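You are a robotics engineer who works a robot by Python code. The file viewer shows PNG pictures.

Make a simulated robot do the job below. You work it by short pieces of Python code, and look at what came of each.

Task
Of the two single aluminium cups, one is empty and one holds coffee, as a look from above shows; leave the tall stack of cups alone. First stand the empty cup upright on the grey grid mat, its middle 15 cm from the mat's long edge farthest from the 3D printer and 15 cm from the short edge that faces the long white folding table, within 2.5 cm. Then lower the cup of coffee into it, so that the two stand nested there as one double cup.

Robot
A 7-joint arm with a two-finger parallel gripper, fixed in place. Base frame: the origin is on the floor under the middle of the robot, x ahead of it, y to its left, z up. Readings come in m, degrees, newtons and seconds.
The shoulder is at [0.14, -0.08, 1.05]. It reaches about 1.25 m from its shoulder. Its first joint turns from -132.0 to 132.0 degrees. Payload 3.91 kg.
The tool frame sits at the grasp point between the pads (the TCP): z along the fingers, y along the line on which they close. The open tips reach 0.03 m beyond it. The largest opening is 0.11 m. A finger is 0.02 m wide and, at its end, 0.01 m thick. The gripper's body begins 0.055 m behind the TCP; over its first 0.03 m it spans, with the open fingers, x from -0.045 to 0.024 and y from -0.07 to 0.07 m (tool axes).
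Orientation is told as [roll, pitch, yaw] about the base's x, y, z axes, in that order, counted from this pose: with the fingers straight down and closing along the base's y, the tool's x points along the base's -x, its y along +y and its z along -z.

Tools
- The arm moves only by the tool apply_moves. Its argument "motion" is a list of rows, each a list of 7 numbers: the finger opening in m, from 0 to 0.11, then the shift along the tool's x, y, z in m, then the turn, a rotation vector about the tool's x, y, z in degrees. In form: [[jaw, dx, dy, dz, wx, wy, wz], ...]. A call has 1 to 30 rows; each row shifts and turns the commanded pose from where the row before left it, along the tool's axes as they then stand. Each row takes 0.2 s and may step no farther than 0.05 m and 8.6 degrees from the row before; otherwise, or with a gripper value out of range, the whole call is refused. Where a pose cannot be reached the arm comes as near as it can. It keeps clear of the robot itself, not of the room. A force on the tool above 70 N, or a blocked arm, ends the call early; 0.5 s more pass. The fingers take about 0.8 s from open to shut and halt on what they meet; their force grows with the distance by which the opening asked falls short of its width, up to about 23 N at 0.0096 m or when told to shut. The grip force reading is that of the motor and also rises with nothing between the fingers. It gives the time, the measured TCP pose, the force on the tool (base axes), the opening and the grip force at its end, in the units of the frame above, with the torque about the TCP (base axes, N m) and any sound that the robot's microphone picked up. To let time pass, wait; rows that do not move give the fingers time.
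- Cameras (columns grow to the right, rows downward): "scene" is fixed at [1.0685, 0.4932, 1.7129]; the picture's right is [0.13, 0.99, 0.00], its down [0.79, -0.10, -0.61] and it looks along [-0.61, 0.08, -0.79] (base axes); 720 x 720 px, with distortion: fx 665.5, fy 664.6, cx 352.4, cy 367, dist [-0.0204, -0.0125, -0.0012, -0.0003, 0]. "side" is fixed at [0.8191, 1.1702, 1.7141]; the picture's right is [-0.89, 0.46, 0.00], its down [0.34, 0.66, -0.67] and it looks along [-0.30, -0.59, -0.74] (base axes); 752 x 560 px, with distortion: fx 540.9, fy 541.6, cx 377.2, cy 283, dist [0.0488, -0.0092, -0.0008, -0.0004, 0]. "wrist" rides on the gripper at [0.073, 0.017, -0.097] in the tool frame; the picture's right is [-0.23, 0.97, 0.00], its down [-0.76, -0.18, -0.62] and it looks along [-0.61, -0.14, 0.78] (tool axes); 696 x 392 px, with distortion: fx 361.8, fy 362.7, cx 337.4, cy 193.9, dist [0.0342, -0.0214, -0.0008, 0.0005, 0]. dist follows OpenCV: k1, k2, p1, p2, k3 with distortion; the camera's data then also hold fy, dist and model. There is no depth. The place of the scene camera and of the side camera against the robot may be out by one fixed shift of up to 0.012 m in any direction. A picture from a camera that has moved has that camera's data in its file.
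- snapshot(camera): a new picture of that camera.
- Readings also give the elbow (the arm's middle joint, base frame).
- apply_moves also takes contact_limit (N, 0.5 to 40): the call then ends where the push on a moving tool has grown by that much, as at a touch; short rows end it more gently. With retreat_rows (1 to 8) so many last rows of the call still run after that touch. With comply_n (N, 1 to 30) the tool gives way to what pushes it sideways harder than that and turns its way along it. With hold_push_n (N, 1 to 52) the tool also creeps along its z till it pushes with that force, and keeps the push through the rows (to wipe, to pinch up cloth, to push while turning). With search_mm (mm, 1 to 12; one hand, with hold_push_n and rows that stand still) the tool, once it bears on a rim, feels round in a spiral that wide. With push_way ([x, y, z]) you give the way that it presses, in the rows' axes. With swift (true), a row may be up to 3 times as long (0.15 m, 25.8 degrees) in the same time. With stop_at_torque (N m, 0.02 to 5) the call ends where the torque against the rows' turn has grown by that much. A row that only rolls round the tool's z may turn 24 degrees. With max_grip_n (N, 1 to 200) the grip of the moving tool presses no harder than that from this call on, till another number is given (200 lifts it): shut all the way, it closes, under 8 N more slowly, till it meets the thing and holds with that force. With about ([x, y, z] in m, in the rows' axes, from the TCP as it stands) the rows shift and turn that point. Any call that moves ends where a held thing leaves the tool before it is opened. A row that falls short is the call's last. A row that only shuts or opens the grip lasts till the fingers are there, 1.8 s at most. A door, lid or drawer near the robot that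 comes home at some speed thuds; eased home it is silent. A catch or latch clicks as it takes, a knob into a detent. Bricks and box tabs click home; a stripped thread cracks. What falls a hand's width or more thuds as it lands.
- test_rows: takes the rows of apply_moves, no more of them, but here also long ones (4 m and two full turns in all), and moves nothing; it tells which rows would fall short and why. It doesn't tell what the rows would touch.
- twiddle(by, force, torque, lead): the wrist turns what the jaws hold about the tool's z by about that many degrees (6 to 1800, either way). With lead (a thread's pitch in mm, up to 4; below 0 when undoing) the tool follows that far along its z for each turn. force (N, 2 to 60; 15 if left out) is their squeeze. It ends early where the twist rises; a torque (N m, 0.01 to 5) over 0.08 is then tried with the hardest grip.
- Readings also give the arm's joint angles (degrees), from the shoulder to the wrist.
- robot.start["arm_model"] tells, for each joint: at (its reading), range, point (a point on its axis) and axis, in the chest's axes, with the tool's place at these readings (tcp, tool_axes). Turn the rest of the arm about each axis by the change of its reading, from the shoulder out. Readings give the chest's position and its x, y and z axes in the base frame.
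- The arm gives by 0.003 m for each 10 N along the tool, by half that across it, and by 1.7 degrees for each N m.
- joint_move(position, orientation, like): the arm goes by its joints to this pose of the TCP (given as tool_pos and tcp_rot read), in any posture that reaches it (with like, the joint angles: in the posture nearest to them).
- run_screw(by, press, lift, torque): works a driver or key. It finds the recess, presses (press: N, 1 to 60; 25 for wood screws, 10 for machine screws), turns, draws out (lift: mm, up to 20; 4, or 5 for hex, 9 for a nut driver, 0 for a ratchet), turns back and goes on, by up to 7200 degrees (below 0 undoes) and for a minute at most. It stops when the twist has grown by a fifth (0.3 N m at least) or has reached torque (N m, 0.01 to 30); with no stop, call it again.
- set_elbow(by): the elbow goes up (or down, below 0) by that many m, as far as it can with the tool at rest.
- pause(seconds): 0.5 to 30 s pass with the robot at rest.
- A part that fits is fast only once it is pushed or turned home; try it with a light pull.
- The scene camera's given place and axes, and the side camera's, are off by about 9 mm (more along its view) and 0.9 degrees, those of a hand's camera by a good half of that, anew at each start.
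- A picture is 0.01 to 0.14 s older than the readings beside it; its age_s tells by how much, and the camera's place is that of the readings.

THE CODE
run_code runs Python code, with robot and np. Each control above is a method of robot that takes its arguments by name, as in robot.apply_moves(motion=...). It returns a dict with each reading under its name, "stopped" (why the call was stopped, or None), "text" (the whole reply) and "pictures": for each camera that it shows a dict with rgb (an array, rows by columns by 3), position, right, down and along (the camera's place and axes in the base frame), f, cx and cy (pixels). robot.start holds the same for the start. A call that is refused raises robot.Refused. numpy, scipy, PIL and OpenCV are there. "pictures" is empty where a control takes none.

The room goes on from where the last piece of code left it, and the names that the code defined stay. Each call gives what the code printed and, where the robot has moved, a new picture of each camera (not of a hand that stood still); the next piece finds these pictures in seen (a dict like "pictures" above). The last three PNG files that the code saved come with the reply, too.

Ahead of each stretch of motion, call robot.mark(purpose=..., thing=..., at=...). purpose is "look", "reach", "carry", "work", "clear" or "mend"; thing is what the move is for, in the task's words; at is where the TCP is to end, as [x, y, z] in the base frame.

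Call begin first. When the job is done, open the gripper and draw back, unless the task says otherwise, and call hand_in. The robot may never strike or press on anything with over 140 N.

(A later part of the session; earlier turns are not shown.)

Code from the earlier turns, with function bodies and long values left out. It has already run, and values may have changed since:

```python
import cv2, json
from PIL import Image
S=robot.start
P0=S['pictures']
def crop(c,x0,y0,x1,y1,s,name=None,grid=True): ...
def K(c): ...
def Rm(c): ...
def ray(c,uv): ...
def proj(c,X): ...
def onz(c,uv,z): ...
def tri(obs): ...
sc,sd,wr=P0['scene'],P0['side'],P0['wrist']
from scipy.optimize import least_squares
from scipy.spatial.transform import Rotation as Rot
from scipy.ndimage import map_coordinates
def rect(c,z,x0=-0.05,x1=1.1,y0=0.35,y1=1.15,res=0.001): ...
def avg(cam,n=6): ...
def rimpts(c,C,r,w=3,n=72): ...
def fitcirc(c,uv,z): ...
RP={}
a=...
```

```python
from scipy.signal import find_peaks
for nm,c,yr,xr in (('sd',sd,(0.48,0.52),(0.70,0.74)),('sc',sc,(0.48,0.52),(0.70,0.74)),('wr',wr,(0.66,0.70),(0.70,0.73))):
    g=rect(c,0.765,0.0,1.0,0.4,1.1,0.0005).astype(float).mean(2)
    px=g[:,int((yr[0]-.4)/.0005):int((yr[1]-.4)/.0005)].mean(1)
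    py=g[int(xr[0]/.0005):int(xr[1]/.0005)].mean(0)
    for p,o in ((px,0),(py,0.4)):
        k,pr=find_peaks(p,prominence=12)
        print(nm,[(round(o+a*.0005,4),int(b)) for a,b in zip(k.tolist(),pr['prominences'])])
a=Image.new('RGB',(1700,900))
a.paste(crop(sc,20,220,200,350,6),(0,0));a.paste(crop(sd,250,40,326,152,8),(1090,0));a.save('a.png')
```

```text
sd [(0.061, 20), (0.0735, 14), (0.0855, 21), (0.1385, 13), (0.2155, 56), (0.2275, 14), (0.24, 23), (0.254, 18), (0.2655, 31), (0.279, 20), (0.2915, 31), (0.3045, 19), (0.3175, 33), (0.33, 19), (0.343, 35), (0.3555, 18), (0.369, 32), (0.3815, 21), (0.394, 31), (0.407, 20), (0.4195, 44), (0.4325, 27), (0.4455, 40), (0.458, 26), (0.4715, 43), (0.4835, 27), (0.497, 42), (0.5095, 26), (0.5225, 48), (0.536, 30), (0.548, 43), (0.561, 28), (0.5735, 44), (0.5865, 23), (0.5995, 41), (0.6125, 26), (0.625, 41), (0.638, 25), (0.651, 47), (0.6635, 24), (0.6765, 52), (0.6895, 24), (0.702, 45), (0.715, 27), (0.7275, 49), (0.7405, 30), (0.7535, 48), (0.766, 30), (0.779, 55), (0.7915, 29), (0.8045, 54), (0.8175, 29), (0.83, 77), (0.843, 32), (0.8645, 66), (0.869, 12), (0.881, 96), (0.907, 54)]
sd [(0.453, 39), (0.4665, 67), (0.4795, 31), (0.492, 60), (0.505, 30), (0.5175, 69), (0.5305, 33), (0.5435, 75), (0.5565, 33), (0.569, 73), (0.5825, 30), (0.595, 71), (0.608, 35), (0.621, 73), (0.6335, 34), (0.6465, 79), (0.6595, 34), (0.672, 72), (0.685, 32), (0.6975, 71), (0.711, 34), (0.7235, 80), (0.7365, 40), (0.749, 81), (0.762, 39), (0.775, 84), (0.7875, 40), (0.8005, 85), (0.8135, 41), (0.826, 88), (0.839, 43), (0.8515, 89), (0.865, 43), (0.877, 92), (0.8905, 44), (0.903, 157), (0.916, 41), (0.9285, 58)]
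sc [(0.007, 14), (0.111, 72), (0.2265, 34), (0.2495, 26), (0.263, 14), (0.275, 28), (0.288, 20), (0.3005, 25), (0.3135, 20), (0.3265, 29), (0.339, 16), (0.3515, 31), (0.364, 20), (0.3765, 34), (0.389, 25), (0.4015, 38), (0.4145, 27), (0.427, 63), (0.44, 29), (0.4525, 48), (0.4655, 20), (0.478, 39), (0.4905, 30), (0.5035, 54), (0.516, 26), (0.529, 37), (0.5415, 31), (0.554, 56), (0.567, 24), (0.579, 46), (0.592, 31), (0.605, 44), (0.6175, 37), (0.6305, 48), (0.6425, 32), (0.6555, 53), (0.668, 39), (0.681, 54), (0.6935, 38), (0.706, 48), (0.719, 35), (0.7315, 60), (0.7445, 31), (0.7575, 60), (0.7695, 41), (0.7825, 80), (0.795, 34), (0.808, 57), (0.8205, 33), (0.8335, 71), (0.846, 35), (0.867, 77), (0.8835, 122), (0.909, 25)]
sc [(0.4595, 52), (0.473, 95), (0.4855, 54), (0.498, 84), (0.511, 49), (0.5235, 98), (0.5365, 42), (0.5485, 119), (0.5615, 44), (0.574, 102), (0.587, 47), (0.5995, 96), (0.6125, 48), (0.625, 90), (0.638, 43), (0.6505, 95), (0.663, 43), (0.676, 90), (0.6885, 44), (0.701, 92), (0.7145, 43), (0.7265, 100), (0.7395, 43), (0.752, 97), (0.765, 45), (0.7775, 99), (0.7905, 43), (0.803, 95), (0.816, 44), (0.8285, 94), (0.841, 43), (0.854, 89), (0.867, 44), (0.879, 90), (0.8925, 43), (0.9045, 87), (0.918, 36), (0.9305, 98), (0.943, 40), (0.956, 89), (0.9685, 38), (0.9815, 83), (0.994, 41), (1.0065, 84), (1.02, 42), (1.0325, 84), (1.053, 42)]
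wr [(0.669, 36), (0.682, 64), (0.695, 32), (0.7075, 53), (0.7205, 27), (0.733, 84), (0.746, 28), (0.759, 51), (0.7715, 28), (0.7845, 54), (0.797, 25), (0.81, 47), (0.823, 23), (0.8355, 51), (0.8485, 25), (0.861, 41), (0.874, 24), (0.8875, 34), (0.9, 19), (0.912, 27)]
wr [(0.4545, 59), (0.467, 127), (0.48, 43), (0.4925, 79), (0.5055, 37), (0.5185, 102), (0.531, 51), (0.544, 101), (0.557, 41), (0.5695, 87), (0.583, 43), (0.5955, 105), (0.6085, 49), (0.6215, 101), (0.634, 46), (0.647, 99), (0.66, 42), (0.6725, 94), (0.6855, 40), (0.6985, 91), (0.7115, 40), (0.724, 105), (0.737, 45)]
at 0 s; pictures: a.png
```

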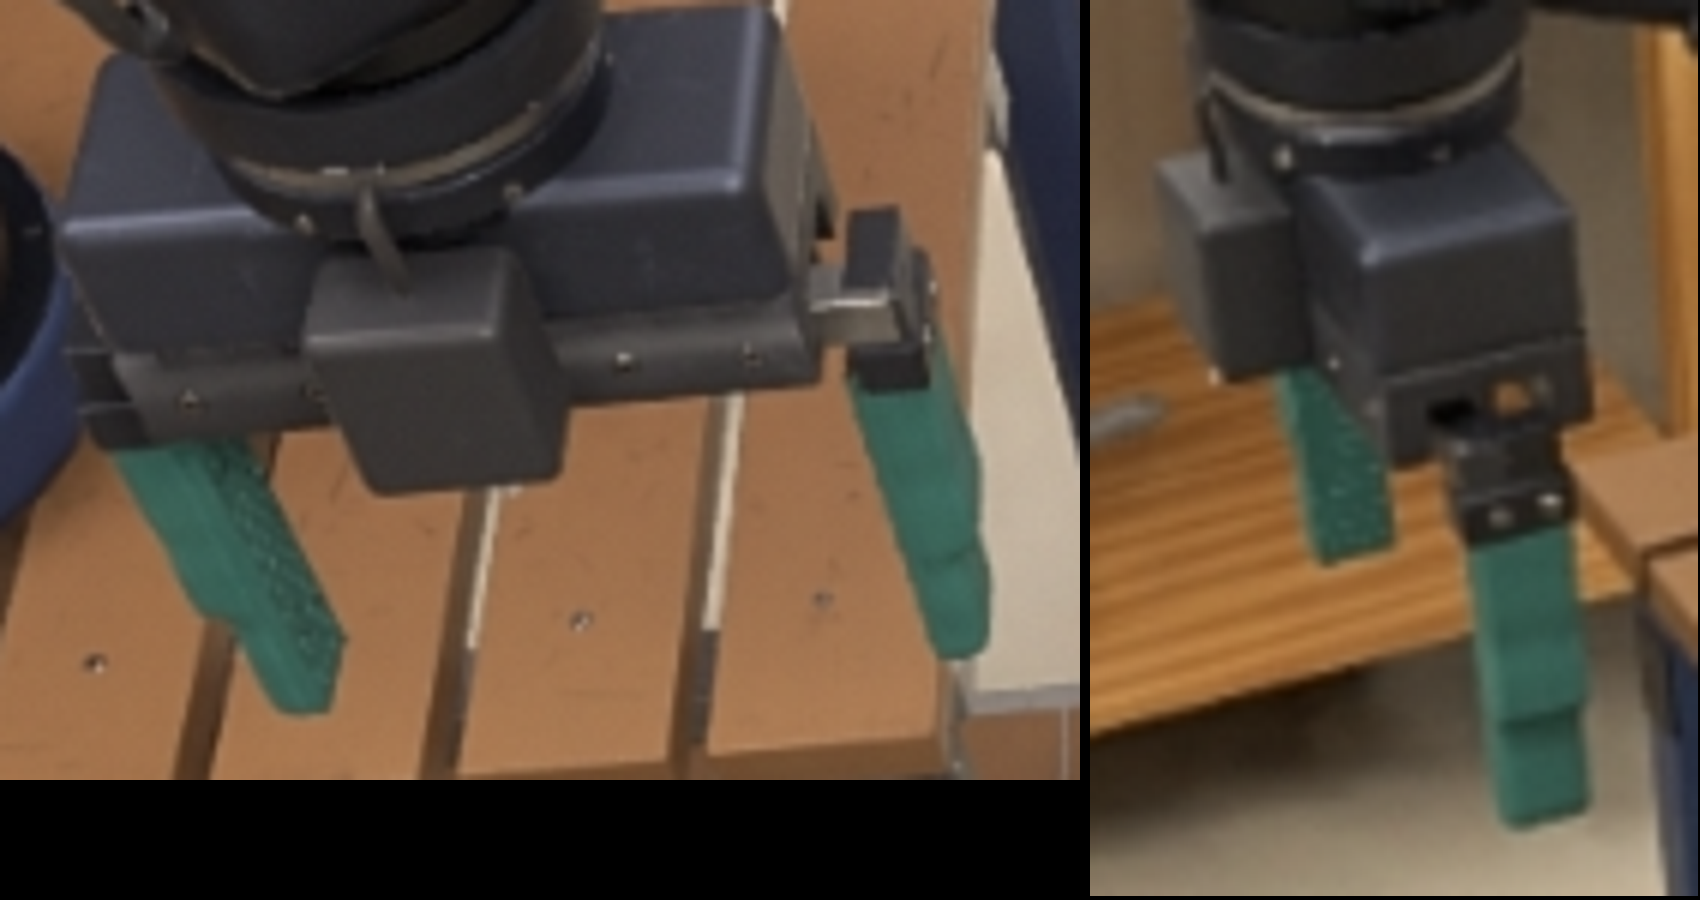

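```python
R0=np.diag([-1.,1,-1])
def Rtool(rpy): return Rot.from_euler('xyz',rpy,degrees=True).as_matrix()@R0
def ortho(R):
    u,s,v=np.linalg.svd(R);return u@v
def corr(c,d):
    # d: rotation (3) and shift (3) in the camera's own axes
    R=ortho(Rm(c));o=dict(c)
    o['position']=np.array(c['position'])+d[3:]@R
    R2=Rot.from_rotvec(d[:3]).as_matrix()@R
    o['right'],o['down'],o['along']=R2
    return o
def matX(m,ij):
    ij=np.array(ij,float).reshape(-1,2);ca,sa=np.cos(m[3]),np.sin(m[3])
    u=ij[:,0]*m[4];v=ij[:,1]*m[5]
    return np.c_[m[0]+ca*u-sa*v,m[1]+sa*u+ca*v,np.full(len(u),m[2])]
def gridobs(c,m,minamp=2.0):
    out=[];n=48;s=(np.arange(n)+.5)/n*3-1.5
    A,B=np.meshgrid(s,s,indexing='ij');W=np.cos(np.pi*A/3)**2*np.cos(np.pi*B/3)**2
    H,Wd=c['rgb'].shape[:2];im=c['rgb'].astype(np.float32)
    for i in range(-31,-1,2):
        for j in range(2,21,2):
            X=matX(m,np.c_[A.ravel()+i,B.ravel()+j])
            p=(X-c['position'])@Rm(c).T
            if p[:,2].min()<0.03 or (np.hypot(p[:,0],p[:,1])/p[:,2]).max()>1.3: continue
            uv=proj(c,X)
            if uv.min()<1 or uv[:,0].max()>Wd-2 or uv[:,1].max()>H-2: continue
            t=cv2.remap(im,uv[:,0].reshape(n,n).astype(np.float32),uv[:,1].reshape(n,n).astype(np.float32),cv2.INTER_LINEAR)
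            if ((t.max(2)-t.min(2))>25).mean()>0.01: continue
            g=t.mean(2);g=g-(g*W).sum()/W.sum();sh=[];ok=True
            for T in (A,B):
                f1=(g*W*np.exp(2j*np.pi*T)).sum()/W.sum();f2=(g*W*np.exp(4j*np.pi*T)).sum()/W.sum()
                d1=np.angle(f1)/2/np.pi;d2=np.angle(f2)/4/np.pi
                d2+=np.round((d1-d2)*2)/2
                if abs(f2)<minamp or abs(d1-d2)>0.07 or abs(f1)>1.3*abs(f2): ok=False
                sh.append(d2)
            if ok: out.append([i,j,*proj(c,matX(m,[i+sh[0],j+sh[1]]))[0],*sh])
    return np.array(out).reshape(-1,6)
m0=np.array([0.909,0.468,0.765,0.008,0.0256,0.0256])
OBS=[]
for nm,c in (('scene',sc),('side',sd),('wrist',wr)):
    o=gridobs(c,m0);print(nm,len(o),o[:,4:].min(0),o[:,4:].max(0));OBS.append((nm,c,o))
def tw(r,p): return np.array(r['tool_pos'])+np.array(p,float).reshape(-1,3)@Rtool(r['tcp_rot']).T
FT=[('scene',sc,tw(S,[[.01,-.055,.03],[-.01,-.055,.03],[-.01,.055,.03]]),np.array([[77.3,325.7],[74.2,338.2],[175.7,329]]),1.0),
    ('side',sd,tw(S,[[-.01,-.055,.03],[.01,-.055,.03],[-.01,.064,.03],[.01,.064,.03]]),np.array([[278.5,110.3],[287.6,107.9],[301.4,143.5],[312,140.5]]),1.0),
    ('wrist',wr,tw(S,[[.01,-.055,.03],[-.01,-.055,.03],[.01,.055,.03],[-.01,.055,.03]]),np.array([[176.5,159],[199,194.5],[467,101],[467,148]]),3.0)]
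for nm,c,X,uv,s in FT: print(nm,(proj(c,X)-uv).round(1).tolist())
IDX={'scene':slice(6,12),'side':slice(12,18),'wrist':slice(18,24)}
RIM=[('scene',sc,0,RP['e','sc']),('side',sd,0,RP['e','sd']),('scene',sc,1,RP['c','sc']),('side',sd,1,RP['c','sd'])]
def resid(x,verbose=False):
    r=[]
    for nm,c,o in OBS:
        e=(proj(corr(c,x[IDX[nm]]),matX(x[:6],o[:,:2]))-o[:,2:4]).ravel();r.append(e/(0.4 if nm!='wrist' else 1.0))
        if verbose: print('grid',nm,len(o),np.median(abs(e)).round(2),abs(e).max().round(2))
    for nm,c,X,uv,s in FT:
        e=(proj(corr(c,x[IDX[nm]]),X)-uv).ravel();r.append(e/s)
        if verbose: print('tips',nm,e.round(1))
    for nm,c,k,uv in RIM:
        p=onz(corr(c,x[IDX[nm]]),uv,x[2]+x[24])[:,:2]
        e=np.linalg.norm(p-x[26+2*k:28+2*k],axis=1)-x[25];r.append(e/0.001)
        if verbose: print('rim',nm,k,(e.mean()*1e3).round(2),(e.std()*1e3).round(2))
    for nm,(a,b) in (('scene',(.009,.009)),('side',(.009,.009)),('wrist',(.006,.003))):
        d=x[IDX[nm]];r+= [d[:3]/a,d[3:]/b]
    r.append((x[4:6]-0.0254)/0.0003)
    return np.concatenate(r)
x=np.r_[m0,np.zeros(18),0.125,0.047,0.19,0.517,0.55,0.658]
def solve():
    global x
    s=least_squares(resid,x,loss='soft_l1',x_scale=0.01);x=s.x;resid(x,True)
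    sg=np.sqrt(np.diag(np.linalg.pinv(s.jac.T@s.jac)))
    print('mat',x[:6].round(5).tolist(),sg[:6]);[print(k,x[v]) for k,v in IDX.items()];print('cups',x[24:],sg[24:])
solve()
def C(nm,c): return corr(c,x[IDX[nm]])
```

```text
scene 80 [-0.5532 -0.4811] [0.4659 0.5029]
side 66 [-0.0899 -0.037 ] [0.4244 0.2828]
wrist 9 [ 0.0851 -0.0187] [0.2386 0.0546]
scene [[-0.5, 1.7], [0.3, 2.6], [-1.6, 2.4]]
side [[-0.0, 6.1], [0.6, 6.0], [0.2, 5.1], [-0.1, 5.3]]
wrist [[24.2, -9.4], [22.4, -6.9], [11.2, -10.0], [10.5, -9.9]]
grid scene 80 0.07 14.93
grid side 66 0.05 5.2
grid wrist 9 0.04 0.1
tips scene [ 0.1 -0.5  0.8  0.5 -1.2  0.6]
tips side [-0.4  0.1  0.3 -0.   0.4 -0.3  0.1 -0.3]
tips wrist [ 1.1 -0.6  1.9  2.8 -0.5 -1.9 -0.3 -0.4]
rim scene 0 0.11 0.26
rim side 0 0.15 0.35
rim scene 1 -0.14 0.16
rim side 1 -0.1 0.19
mat [0.90872, 0.47066, 0.76028, -0.00559, 0.02545, 0.02546] [0.0023 0.0021 0.0026 0.0044 0.0001 0.0001]
scene [0.0004 0.0075 0.0039 0.0051 0.0009 0.0024]
side [ 0.0112 -0.0033 -0.0015 -0.0054 -0.0037  0.0079]
wrist [-0.0004  0.0008  0.0034  0.0067 -0.0044  0.0064]
cups [0.1221 0.0469 0.1869 0.5146 0.5511 0.6576] [0.0008 0.0003 0.0024 0.0023 0.0018 0.0023]
at 0 s; pictures: none, as the robot has not moved
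```

```python
OBS=[(nm,c,gridobs(C(nm,c),x[:6])) for nm,c,o in OBS];solve()
print('cart corner',tri([(C('scene',sc),(178,345)),(C('side',sd),(398,209))]))
from scipy.interpolate import CubicSpline
def pose(r): return np.array(r['tool_pos'],float),Rtool(r['tcp_rot'])
def torows(p,R,poses,jaw):
    rows=[]
    for k,(q,Q) in enumerate(poses):
        j=jaw[k] if hasattr(jaw,'__len__') else jaw
        rows.append([float(j),*map(float,R.T@(q-p)),*map(float,Rot.from_matrix(R.T@Q).as_rotvec(degrees=True))]);p,R=q,Q
    return rows
def ease(n,kind='cos'):
    t=np.arange(1,n+1)/n
    return (1-np.cos(np.pi*t))/2 if kind=='cos' else t**3*(10-15*t+6*t*t)
def bez(ctrl,s):
    from scipy.special import comb
    ctrl=np.array(ctrl,float);n=len(ctrl)-1;t=np.linspace(0,1,400)
    B=sum(comb(n,k)*(t**k*(1-t)**(n-k))[:,None]*ctrl[k] for k in range(n+1))
    L=np.r_[0,np.cumsum(np.linalg.norm(np.diff(B,axis=0),axis=1))];L=L/max(L[-1],1e-12)
    return np.stack([np.interp(s,L,B[:,i]) for i in range(3)],1)
def path(p,R,ctrl,Q,n,kind='cos'):
    s=ease(n,kind);ps=bez([p,*ctrl],s);w=Rot.from_matrix(R.T@Q).as_rotvec()
    return [(ps[k],R@Rot.from_rotvec(w*s[k]).as_matrix()) for k in range(n)]
def lim(rows):
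    a=np.array(rows);return np.linalg.norm(a[:,1:4],axis=1).max(),np.linalg.norm(a[:,4:],axis=1).max()
Q1=Rtool([0,-35,80]);print(Q1[:,2])
G1=np.array([x[26],x[27],x[2]+x[24]])
pre1=G1-0.13*Q1[:,2]
p,R=pose(S)
rows=torows(p,R,path(p,R,[np.array([0.36,0.43,1.13]),pre1],Q1,17),0.11);print(lim(rows),pre1)
print(robot.test_rows(motion=rows)['text'])
```

```text
grid scene 79 0.04 0.36
grid side 66 0.05 5.15
grid wrist 8 0.04 0.09
tips scene [ 0.  -0.6  0.8  0.4 -1.2  0.5]
tips side [-0.5  0.2  0.3  0.1  0.3 -0.3  0.1 -0.2]
tips wrist [ 1.1 -0.6  1.9  2.8 -0.5 -2.  -0.4 -0.4]
rim scene 0 0.11 0.25
rim side 0 0.15 0.35
rim scene 1 -0.14 0.16
rim side 1 -0.1 0.18
mat [0.90869, 0.47057, 0.76048, -0.00601, 0.02543, 0.02546] [0.0023 0.0021 0.0025 0.0043 0.0001 0.0001]
scene [0.0004 0.0071 0.0041 0.0048 0.0009 0.0023]
side [ 0.0106 -0.0029 -0.002  -0.005  -0.0031  0.0078]
wrist [-0.0002  0.0006  0.0032  0.0067 -0.0044  0.0064]
cups [0.122  0.0469 0.187  0.5147 0.5511 0.6578] [0.0008 0.0003 0.0024 0.0023 0.0018 0.0023]
cart corner (array([0.3085, 0.2841, 0.8281]), [array([-0.3, -0.6]), array([-0.2,  0.4])])
[ 0.0996  0.5649 -0.8192]
(np.float64(0.04153849214314312), np.float64(7.955203055038087)) [0.1741 0.4413 0.989 ]
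every row is in reach
at 0 s; pictures: scene, wrist, side
```

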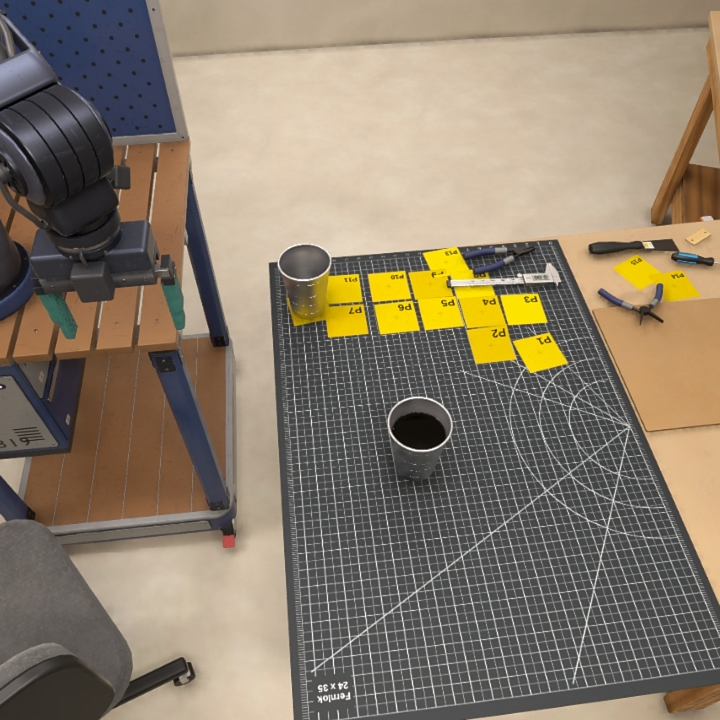

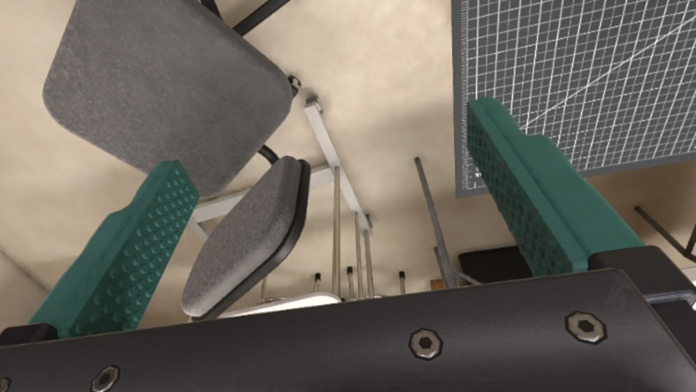

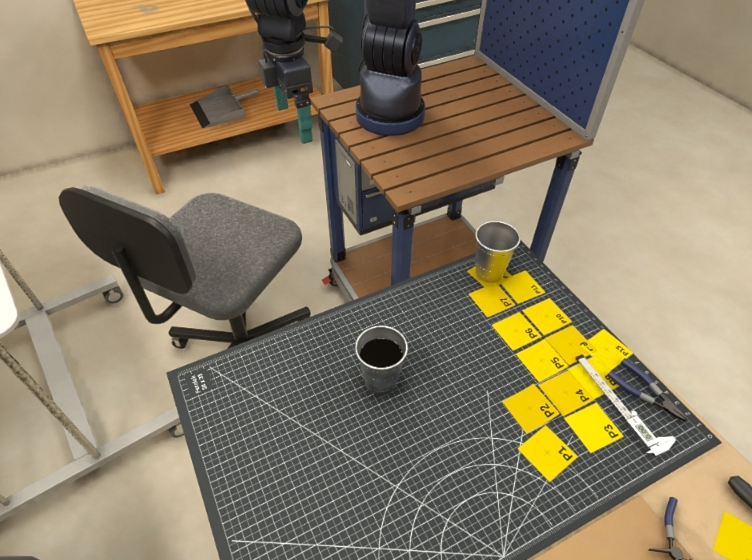

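```python
pre1=G1-0.10*Q1[:,2]
ps=path(p,R,[np.array([0.28,0.43,1.11]),pre1],Q1,18)
rows=torows(p,R,ps,0.11);print(lim(rows))
robot.mark(purpose='reach',thing='empty cup',at=G1.round(4).tolist())
r1=robot.apply_moves(motion=rows);print(r1['text'],pre1)
cmd=ps[-1]
crop(r1['pictures']['wrist'],0,0,696,392,2,'a.png')
```

```text
(np.float64(0.04043077103914249), np.float64(7.485808361138112))
time: 4.8
tool_pos: [0.1771, 0.4587, 0.965]
tcp_rot: [0.0, -35.0, 80.1]
force: [0.4, -0.9, 0.0]
torque: [0.04, 0.0, 0.01]
width: 0.1101
gripper_force: 0.0
joint angles: [-69.3, 14.3, 20.0, 141.2, -137.1, 13.1, 142.1]
elbow: [0.1873, 0.0872, 1.5652]
joints allow a turn about the tool's z of: [70.0, -340.0]
chest position: [0.1407, -0.0004, 1.0494]
chest axes: [[1.0, 0.0, -0.0001], [0.0, 1.0, 0.0], [0.0001, 0.0, 1.0]] [0.177  0.4582 0.9644]
Traceback (most recent call last):
  File "code8", line 8, in <module>
    crop(r1['pictures']['wrist'],0,0,696,392,2,'a.png')
         ~~~~~~~~~~~~~~^^^^^^^^^
KeyError: 'wrist'
at 5 s; pictures: scene, wrist, side
```

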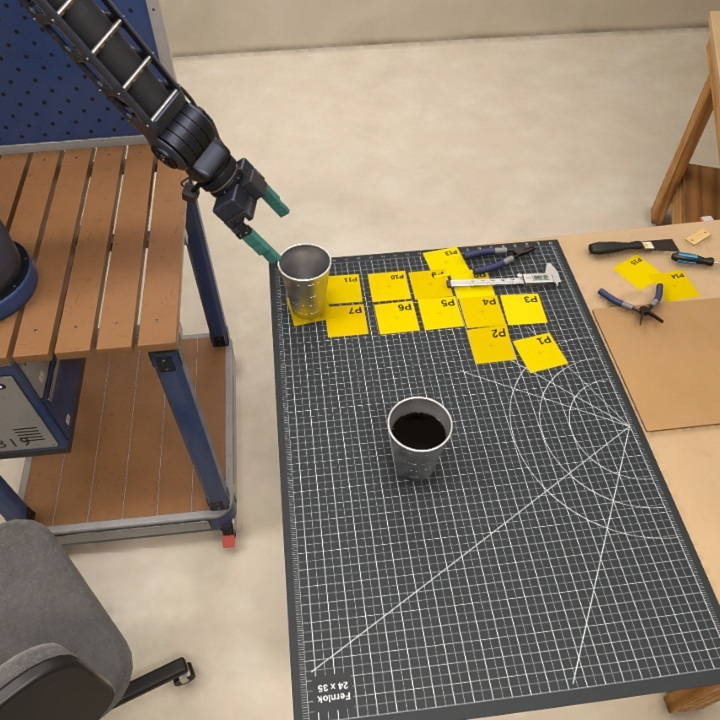

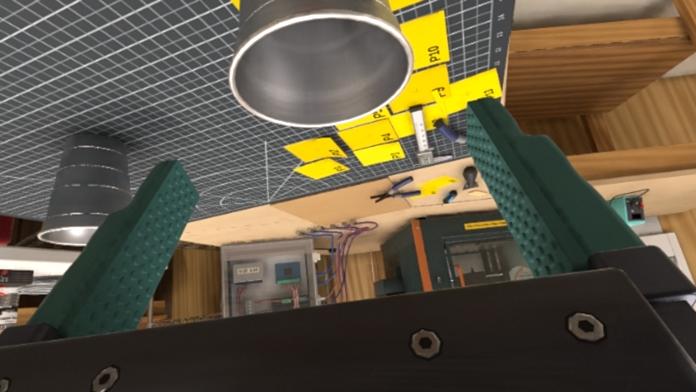

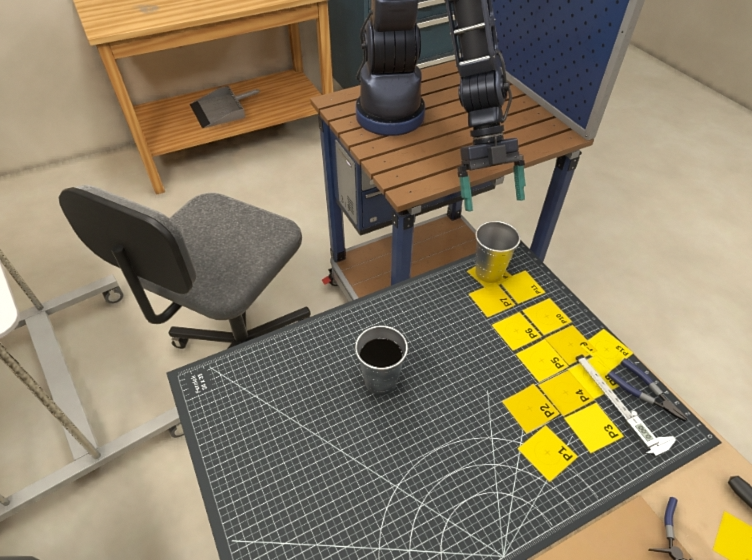

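```python
P1=dict(seen);w1=P1['wrist']
crop(w1,0,150,696,340,3).rotate(180).save('a.png')
def circ(Cc,r,n=72):
    th=np.linspace(0,2*np.pi,n,endpoint=False);return np.array(Cc)+r*np.c_[np.cos(th),np.sin(th),0*th]
def over(c,Xs,box,s,name=None,rad=2):
    im=np.array(crop(c,*box,s))
    for X in Xs:
        for u,v in proj(c,X): cv2.circle(im,(int(round((u+.5-box[0])*s)),int(round((v+.5-box[1])*s))),rad,(255,0,0),-1)
    im=Image.fromarray(im)
    if name: im.save(name)
    return im
TIP=[[a,b,.03] for a in (.01,-.01) for b in (-.055,.055)]
over(C('wrist',w1),[circ(G1,x[25]),circ([x[28],x[29],G1[2]],x[25]),tw(r1,TIP)],(0,0,696,392),3,'b.png')
a=Image.new('RGB',(1800,1000))
a.paste(over(C('scene',P1['scene']),[tw(r1,TIP)],(210,170,300,270),10,rad=3),(0,0));a.paste(over(C('side',P1['side']),[tw(r1,TIP)],(445,125,535,225),10,rad=3),(900,0));a.save('c.png')
```

```text
at 5 s; pictures: c.png
```

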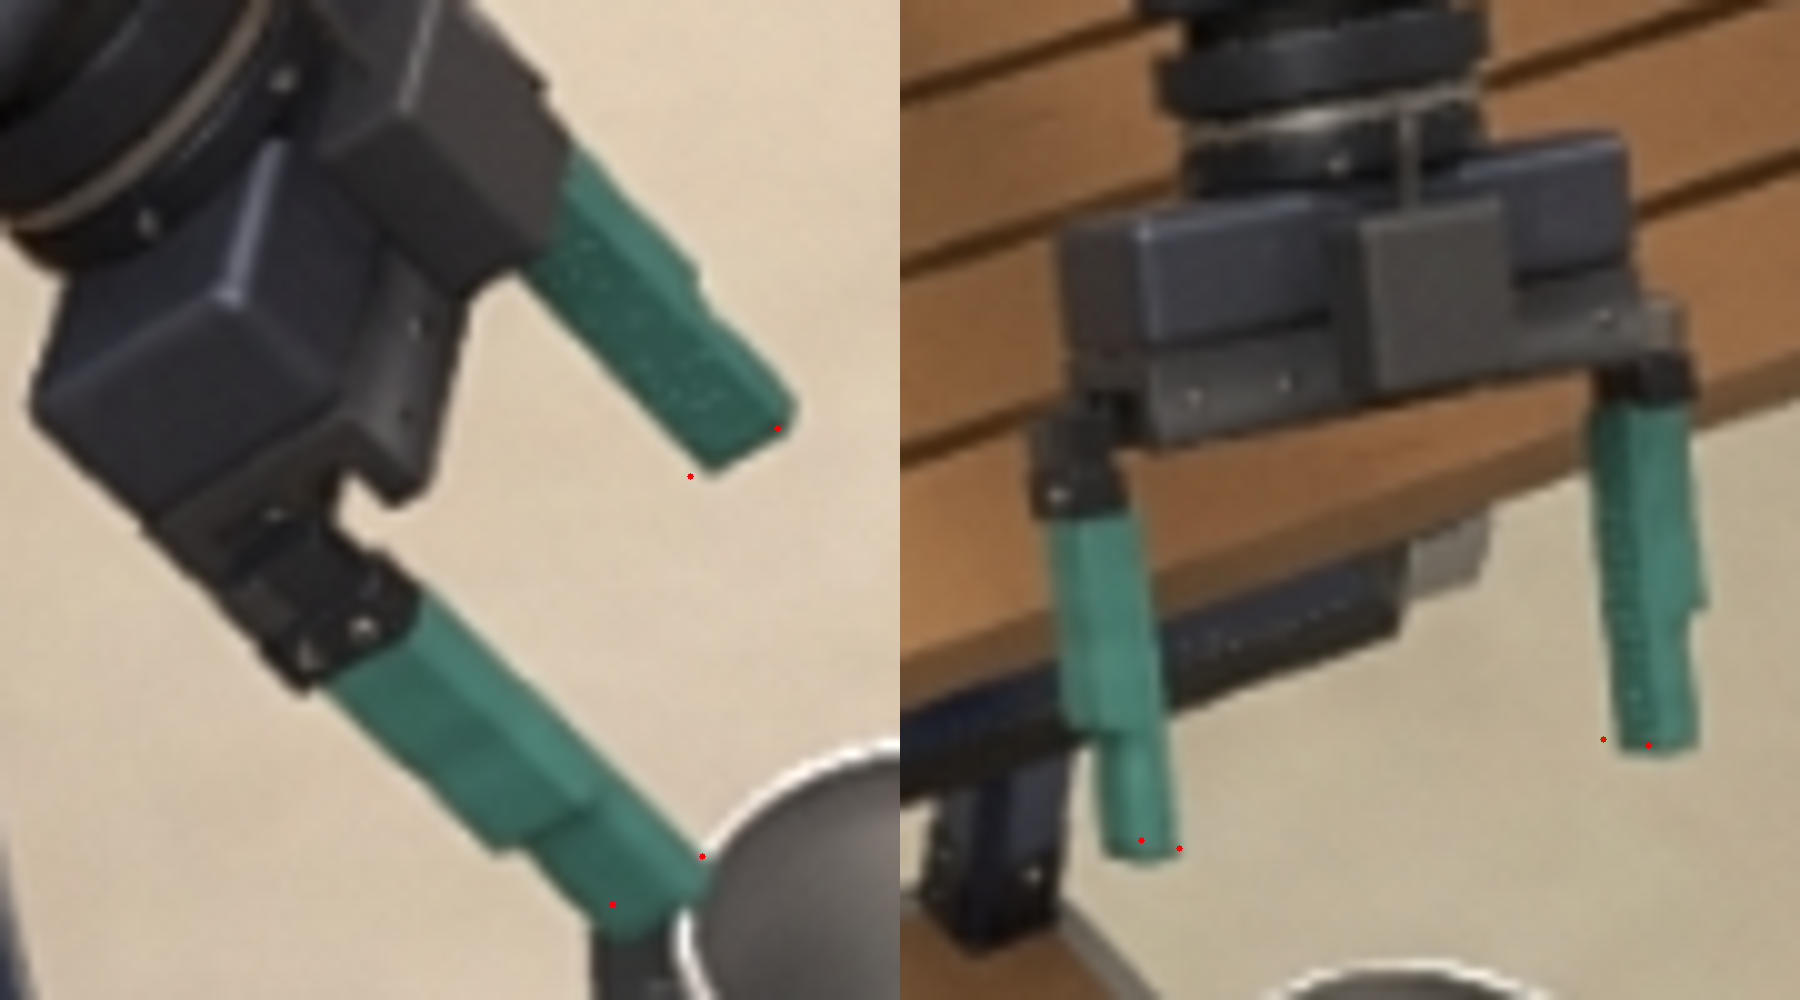

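View /workdir/runs/start0/a.png

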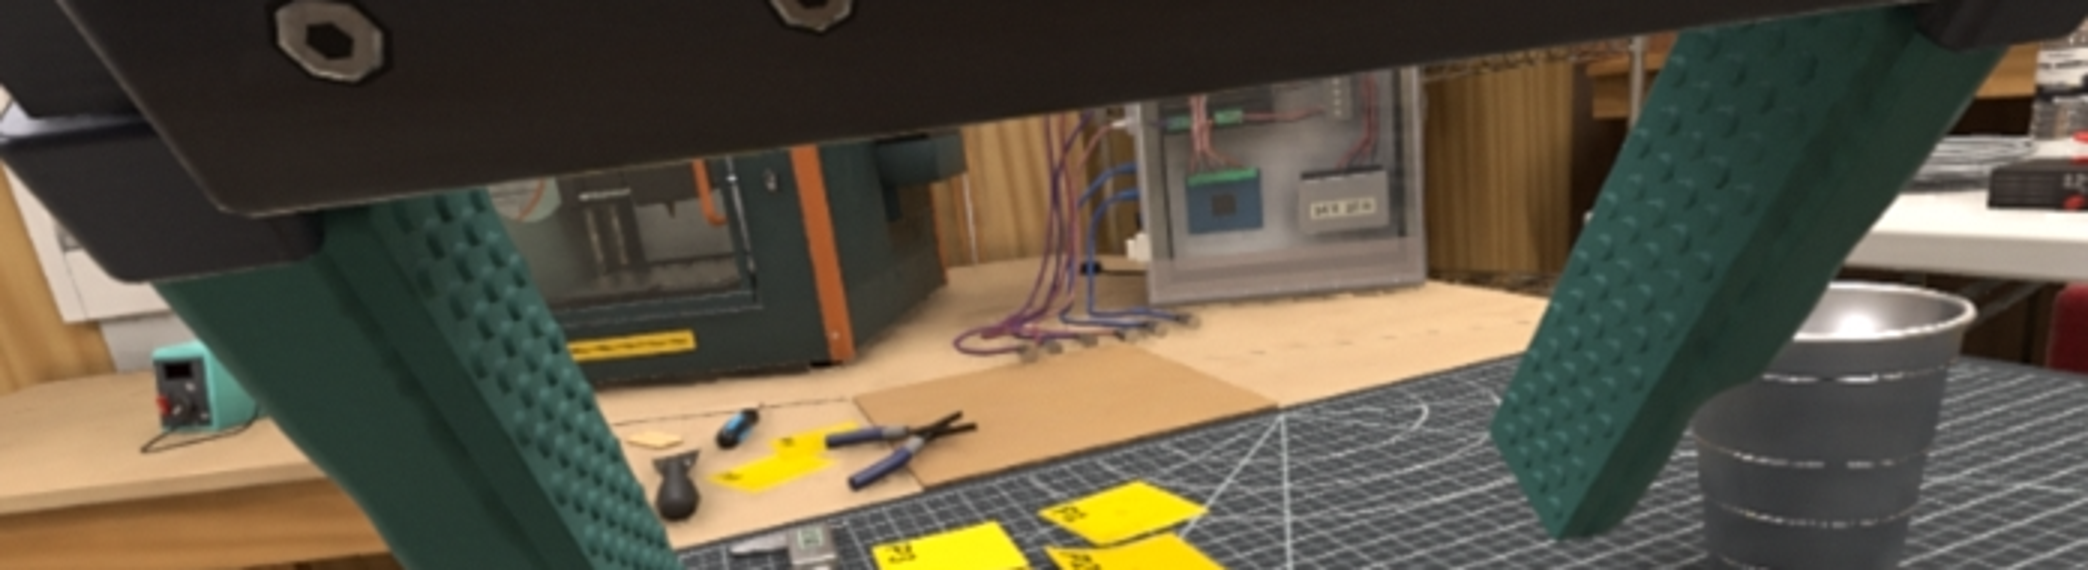

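View /workdir/runs/start0/b.png

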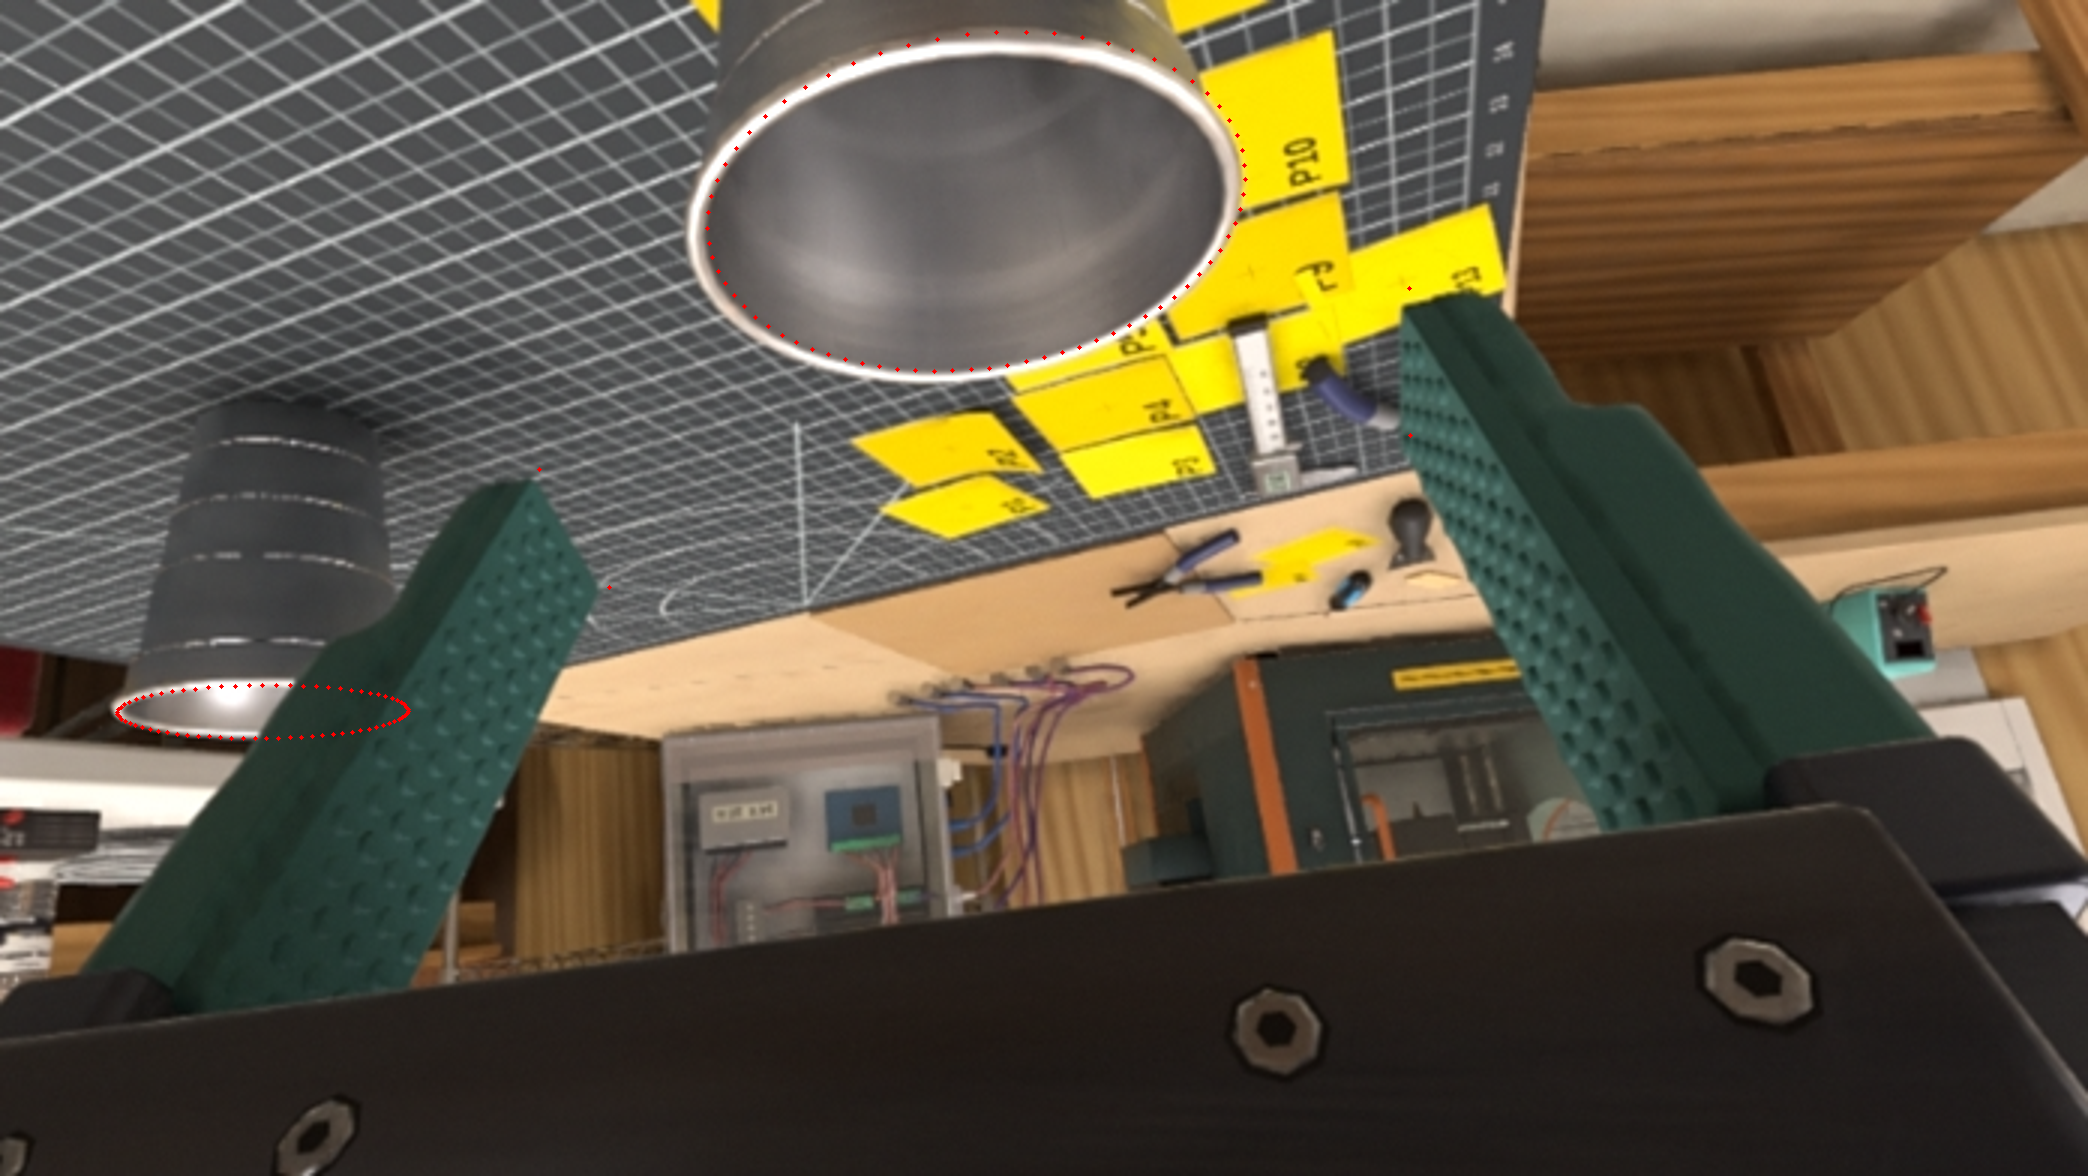

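```python
def intool(c,r):
    p,R=pose(r);return R.T@(c['position']-p),Rot.from_matrix(R.T@ortho(Rm(c)).T).as_rotvec(degrees=True)
print(intool(wr,S),intool(w1,r1))
hw=0.0088
WT=np.array([[176.5,159],[199,194.5],[467,101.5],[467,148]])
TP=[[hw,-.055,.03],[-hw,-.055,.03],[hw,.055,.03],[-hw,.055,.03]]
FT=[('scene',sc,tw(S,[[hw,-.055,.03],[-hw,-.055,.03],[-hw,.055,.03]]),np.array([[77.3,325.7],[74.2,338.2],[175.7,329]]),1.0),
    ('side',sd,tw(S,[[-hw,-.055,.03],[hw,-.055,.03],[-hw,.064,.03],[hw,.064,.03]]),np.array([[278.5,110.3],[287.6,107.9],[301.4,143.5],[312,140.5]]),1.0),
    ('wrist',wr,tw(S,TP),WT,3.0),('wrist',w1,tw(r1,TP),WT,3.0),
    ('scene',sc,tw(r1,[[hw,.055,.03],[-hw,.055,.03]]),np.array([[280.8,217.2],[288.2,213.0]]),0.7),
    ('side',sd,tw(r1,[[hw,.055,.03],[-hw,-.055,.03]]),np.array([[516.5,199.6],[472.5,210.2]]),0.7)]
o=gridobs(C('wrist',w1),x[:6]);print(len(o),o[:,4:].min(0),o[:,4:].max(0));OBS.append(('wrist',w1,o))
def findrim(nm,c,Cc,w0=5):
    cc=C(nm,c);C1=np.array(Cc,float);r=x[25]
    for it in range(3):
        uv=rimpts(cc,C1,r,w=w0 if it==0 else 2.5)
        a,e=fitcirc(cc,uv,C1[2]);C1[:2]=a[:2];r=a[2]
    print('rim',nm,a,round(e,5));return uv
RIM.append(('wrist',w1,0,findrim('wrist',w1,G1)))
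solve()
G1=np.array([x[26],x[27],x[2]+x[24]])
p,R=pose(r1);print('cup in tool',R.T@(G1-p))
over(C('wrist',w1),[circ(G1,x[25]),circ(G1,0.0485),tw(r1,TP)],(160,0,500,210),6,'d.png')
```

```text
(array([ 0.0738,  0.0169, -0.0973]), array([-27.4831, -34.446 ,  98.635 ])) (array([ 0.073 ,  0.016 , -0.0975]), array([-27.496 , -34.5028,  98.7342]))
16 [-0.1288 -0.0861] [ 0.0112 -0.0041]
rim wrist [0.1899 0.5162 0.0473] 0.00039
grid scene 79 0.03 0.39
grid side 66 0.04 5.17
grid wrist 8 0.05 0.19
grid wrist 16 0.1 0.26
tips scene [-0.2  0.5  0.7 -0.1 -0.9  0.2]
tips side [ 0.3  0.  -0.1  0.2  1.  -0.1 -0.4  0.3]
tips wrist [ 3.   2.6  0.6  0.8 -4.   3.8 -3.7 -0.8]
tips wrist [ 4.5  0.1  2.2 -1.4 -1.1  0.3 -1.  -3.9]
tips scene [-0.3 -0.2 -0.1 -0.2]
tips side [-0.3 -0.   0.6  0.1]
rim scene 0 0.12 0.25
rim side 0 0.14 0.34
rim scene 1 -0.15 0.18
rim side 1 -0.12 0.2
rim wrist 0 0.02 0.37
mat [0.906, 0.47085, 0.76268, -0.00248, 0.02531, 0.02532] [0.0013 0.0016 0.0007 0.0023 0.0001 0.0001]
scene [ 0.      0.0099  0.0066  0.0057 -0.0001  0.0066]
side [ 0.0116 -0.0018  0.0015 -0.004  -0.0064  0.0134]
wrist [ 0.0027  0.0017  0.0079  0.0076 -0.0052  0.0045]
cups [0.122  0.0466 0.1882 0.5123 0.5499 0.6558] [0.0004 0.0001 0.0005 0.0006 0.0008 0.0011]
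cup in tool [ 0.0013 -0.0017  0.0972]
at 5 s; pictures: none, as the robot has not moved
```

```python
g1=G1-0.007*Q1[:,2]
p,R=cmd
ps=path(p,R,[g1],Q1,7)
robot.mark(purpose='reach',thing='empty cup',at=g1.round(4).tolist())
r=robot.apply_moves(motion=torows(p,R,ps,0.11));print(r['text'],g1);cmd=ps[-1]
if r['stopped'] is None and np.linalg.norm(r['force'])<3:
    r2=robot.apply_moves(motion=[[0,0,0,0,0,0,0]],max_grip_n=8);print(r2['text'])
```

```text
time: 6.6
tool_pos: [0.1855, 0.5078, 0.8906]
tcp_rot: [0.0, -35.0, 80.1]
force: [0.4, 0.2, 0.2]
torque: [0.01, 0.0, 0.02]
width: 0.1101
gripper_force: 0.1
joint angles: [-64.1, 27.9, 25.7, 136.1, -141.4, 22.0, 142.3]
elbow: [0.2469, 0.1884, 1.508]
joints allow a turn about the tool's z of: [110.0, -340.0]
chest position: [0.1406, -0.0004, 1.0494]
chest axes: [[1.0, 0.0, 0.0], [0.0, 1.0, 0.0], [0.0, 0.0, 1.0]] [0.1875 0.5083 0.8904]
time: 8.8
tool_pos: [0.1855, 0.5078, 0.8908]
tcp_rot: [0.0, -35.0, 80.1]
force: [-0.6, 0.5, 1.1]
mean force: [-0.18, 0.07, -0.01]
torque: [0.02, -0.03, 0.02]
width: 0.0891
gripper_force: 6.2
joint angles: [-64.0, 27.9, 25.7, 136.1, -141.4, 22.0, 142.3]
elbow: [0.2469, 0.1884, 1.508]
joints allow a turn about the tool's z of: [110.0, -340.0]
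chest position: [0.1406, -0.0004, 1.0494]
chest axes: [[1.0, 0.0, 0.0], [0.0, 1.0, 0.0], [0.0, 0.0, 1.0]]
at 9 s; pictures: scene, wrist, side
```

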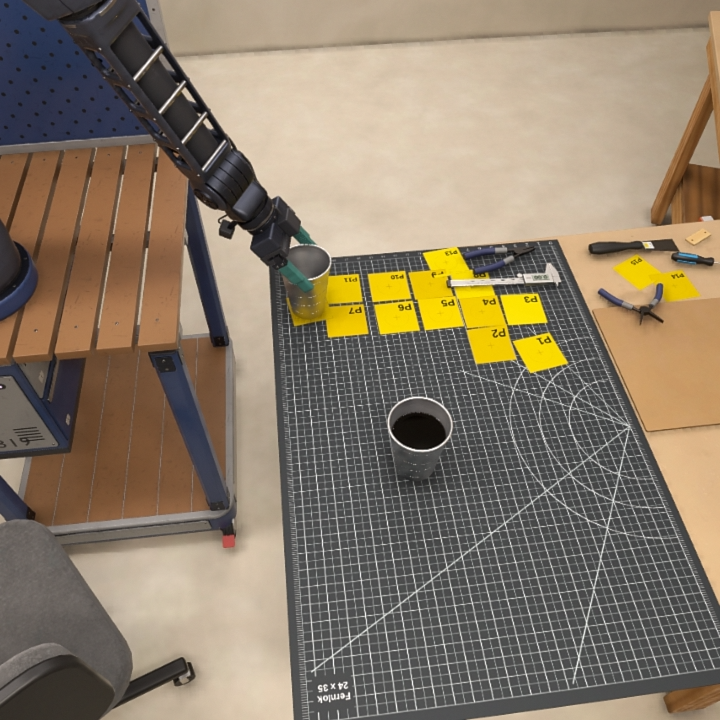

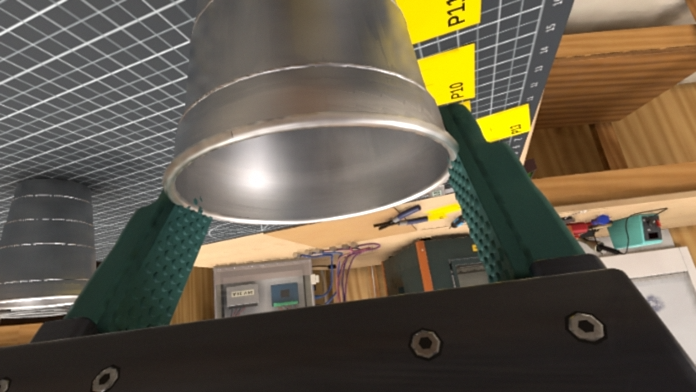

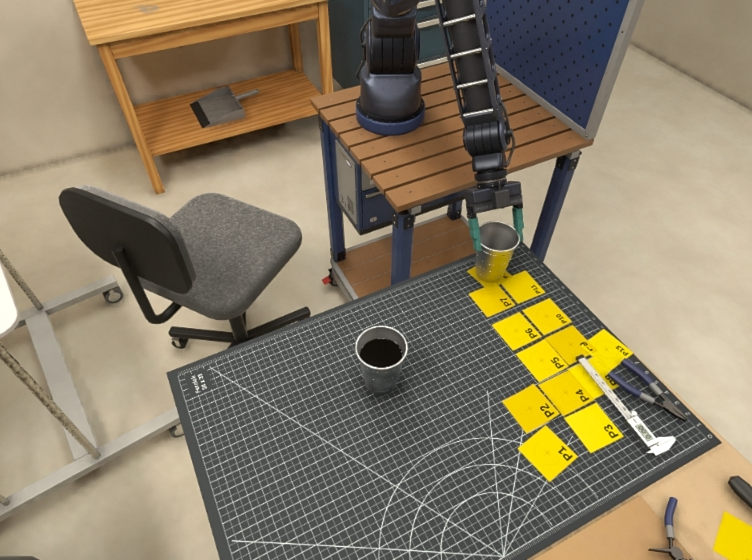

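```python
P2=dict(seen);w2=P2['wrist'];print(intool(w2,r2))
o=gridobs(C('wrist',w2),x[:6]);print(len(o),o[:,4:].min(0),o[:,4:].max(0));OBS.append(('wrist',w2,o));solve()
def edge(c,fixed,rng,axis):
    s=np.linspace(*rng,300);acc=0
    for f in np.linspace(fixed-.5,fixed+.5,9):
        ij=np.c_[s,0*s+f] if axis==0 else np.c_[0*s+f,s]
        uv=proj(c,matX(x[:6],ij));g=c['rgb'][:,:,0].astype(float)
        acc=acc+map_coordinates(g,[uv[:,1],uv[:,0]],order=3,mode='nearest')
    return round(s[np.argmax(np.gradient(acc))],3)
print('short edge i',[edge(C('side',sd),j,(0.3,1.5),0) for j in (0,1,8,11)],[edge(C('scene',sc),j,(0.3,1.5),0) for j in (10,14)],edge(C('wrist',wr),0,(0.3,1.5),0))
print('long edge j',[edge(C('scene',sc),i,(-0.9,-2),1) for i in (-2,-6,-12,-25)],[edge(C('wrist',wr),i,(-0.9,-2),1) for i in (-2,-8)],edge(C('side',sd),-1,(-0.9,-2),1))
G1=np.array([x[26],x[27],x[2]+x[24]])
findrim('wrist',w2,G1,8)
over(C('wrist',w2),[circ(G1,x[25])],(0,0,500,330),4,'e.png')
```

```text
(array([ 0.0728,  0.0162, -0.0963]), array([-27.5984, -34.495 ,  98.574 ]))
6 [-0.082   0.0418] [-0.0598  0.0645]
grid scene 79 0.04 0.39
grid side 66 0.04 5.19
grid wrist 8 0.09 0.2
grid wrist 16 0.16 0.35
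grid wrist 6 0.81 2.78
tips scene [-0.3  0.3  0.6 -0.4 -1.3  0.1]
tips side [ 0.6 -0.   0.2  0.2  1.2 -0.2 -0.2  0.2]
tips wrist [ 3.2  2.6  0.8  0.7 -4.6  3.8 -4.3 -0.9]
tips wrist [ 4.8  0.1  2.4 -1.5 -1.8  0.3 -1.6 -4. ]
tips scene [-0.3 -0.1 -0.1 -0.1]
tips side [-0.4  0.   0.5  0. ]
rim scene 0 0.1 0.25
rim side 0 0.13 0.34
rim scene 1 -0.16 0.19
rim side 1 -0.12 0.21
rim wrist 0 0.07 0.38
mat [0.90705, 0.47213, 0.76231, -0.00084, 0.02536, 0.02537] [0.0013 0.0016 0.0007 0.0024 0.0001 0.0001]
scene [ 0.0003  0.0108  0.0079  0.0074 -0.0004  0.0049]
side [ 0.0118 -0.0006  0.0028 -0.0026 -0.0061  0.0111]
wrist [ 0.0028  0.0005  0.0072  0.0075 -0.0051  0.0041]
cups [0.1223 0.0467 0.188  0.5124 0.55   0.6568] [0.0004 0.0001 0.0005 0.0006 0.0008 0.0011]
short edge i [np.float64(0.737), np.float64(0.741), np.float64(0.745), np.float64(0.749)] [np.float64(0.758), np.float64(0.762)] 0.741
long edge j [np.float64(-1.264), np.float64(-1.261), np.float64(-1.264), np.float64(-1.261)] [np.float64(-1.301), np.float64(-1.286)] -1.242
rim wrist [0.186  0.5126 0.0462] 0.00082
at 9 s; pictures: e.png
```

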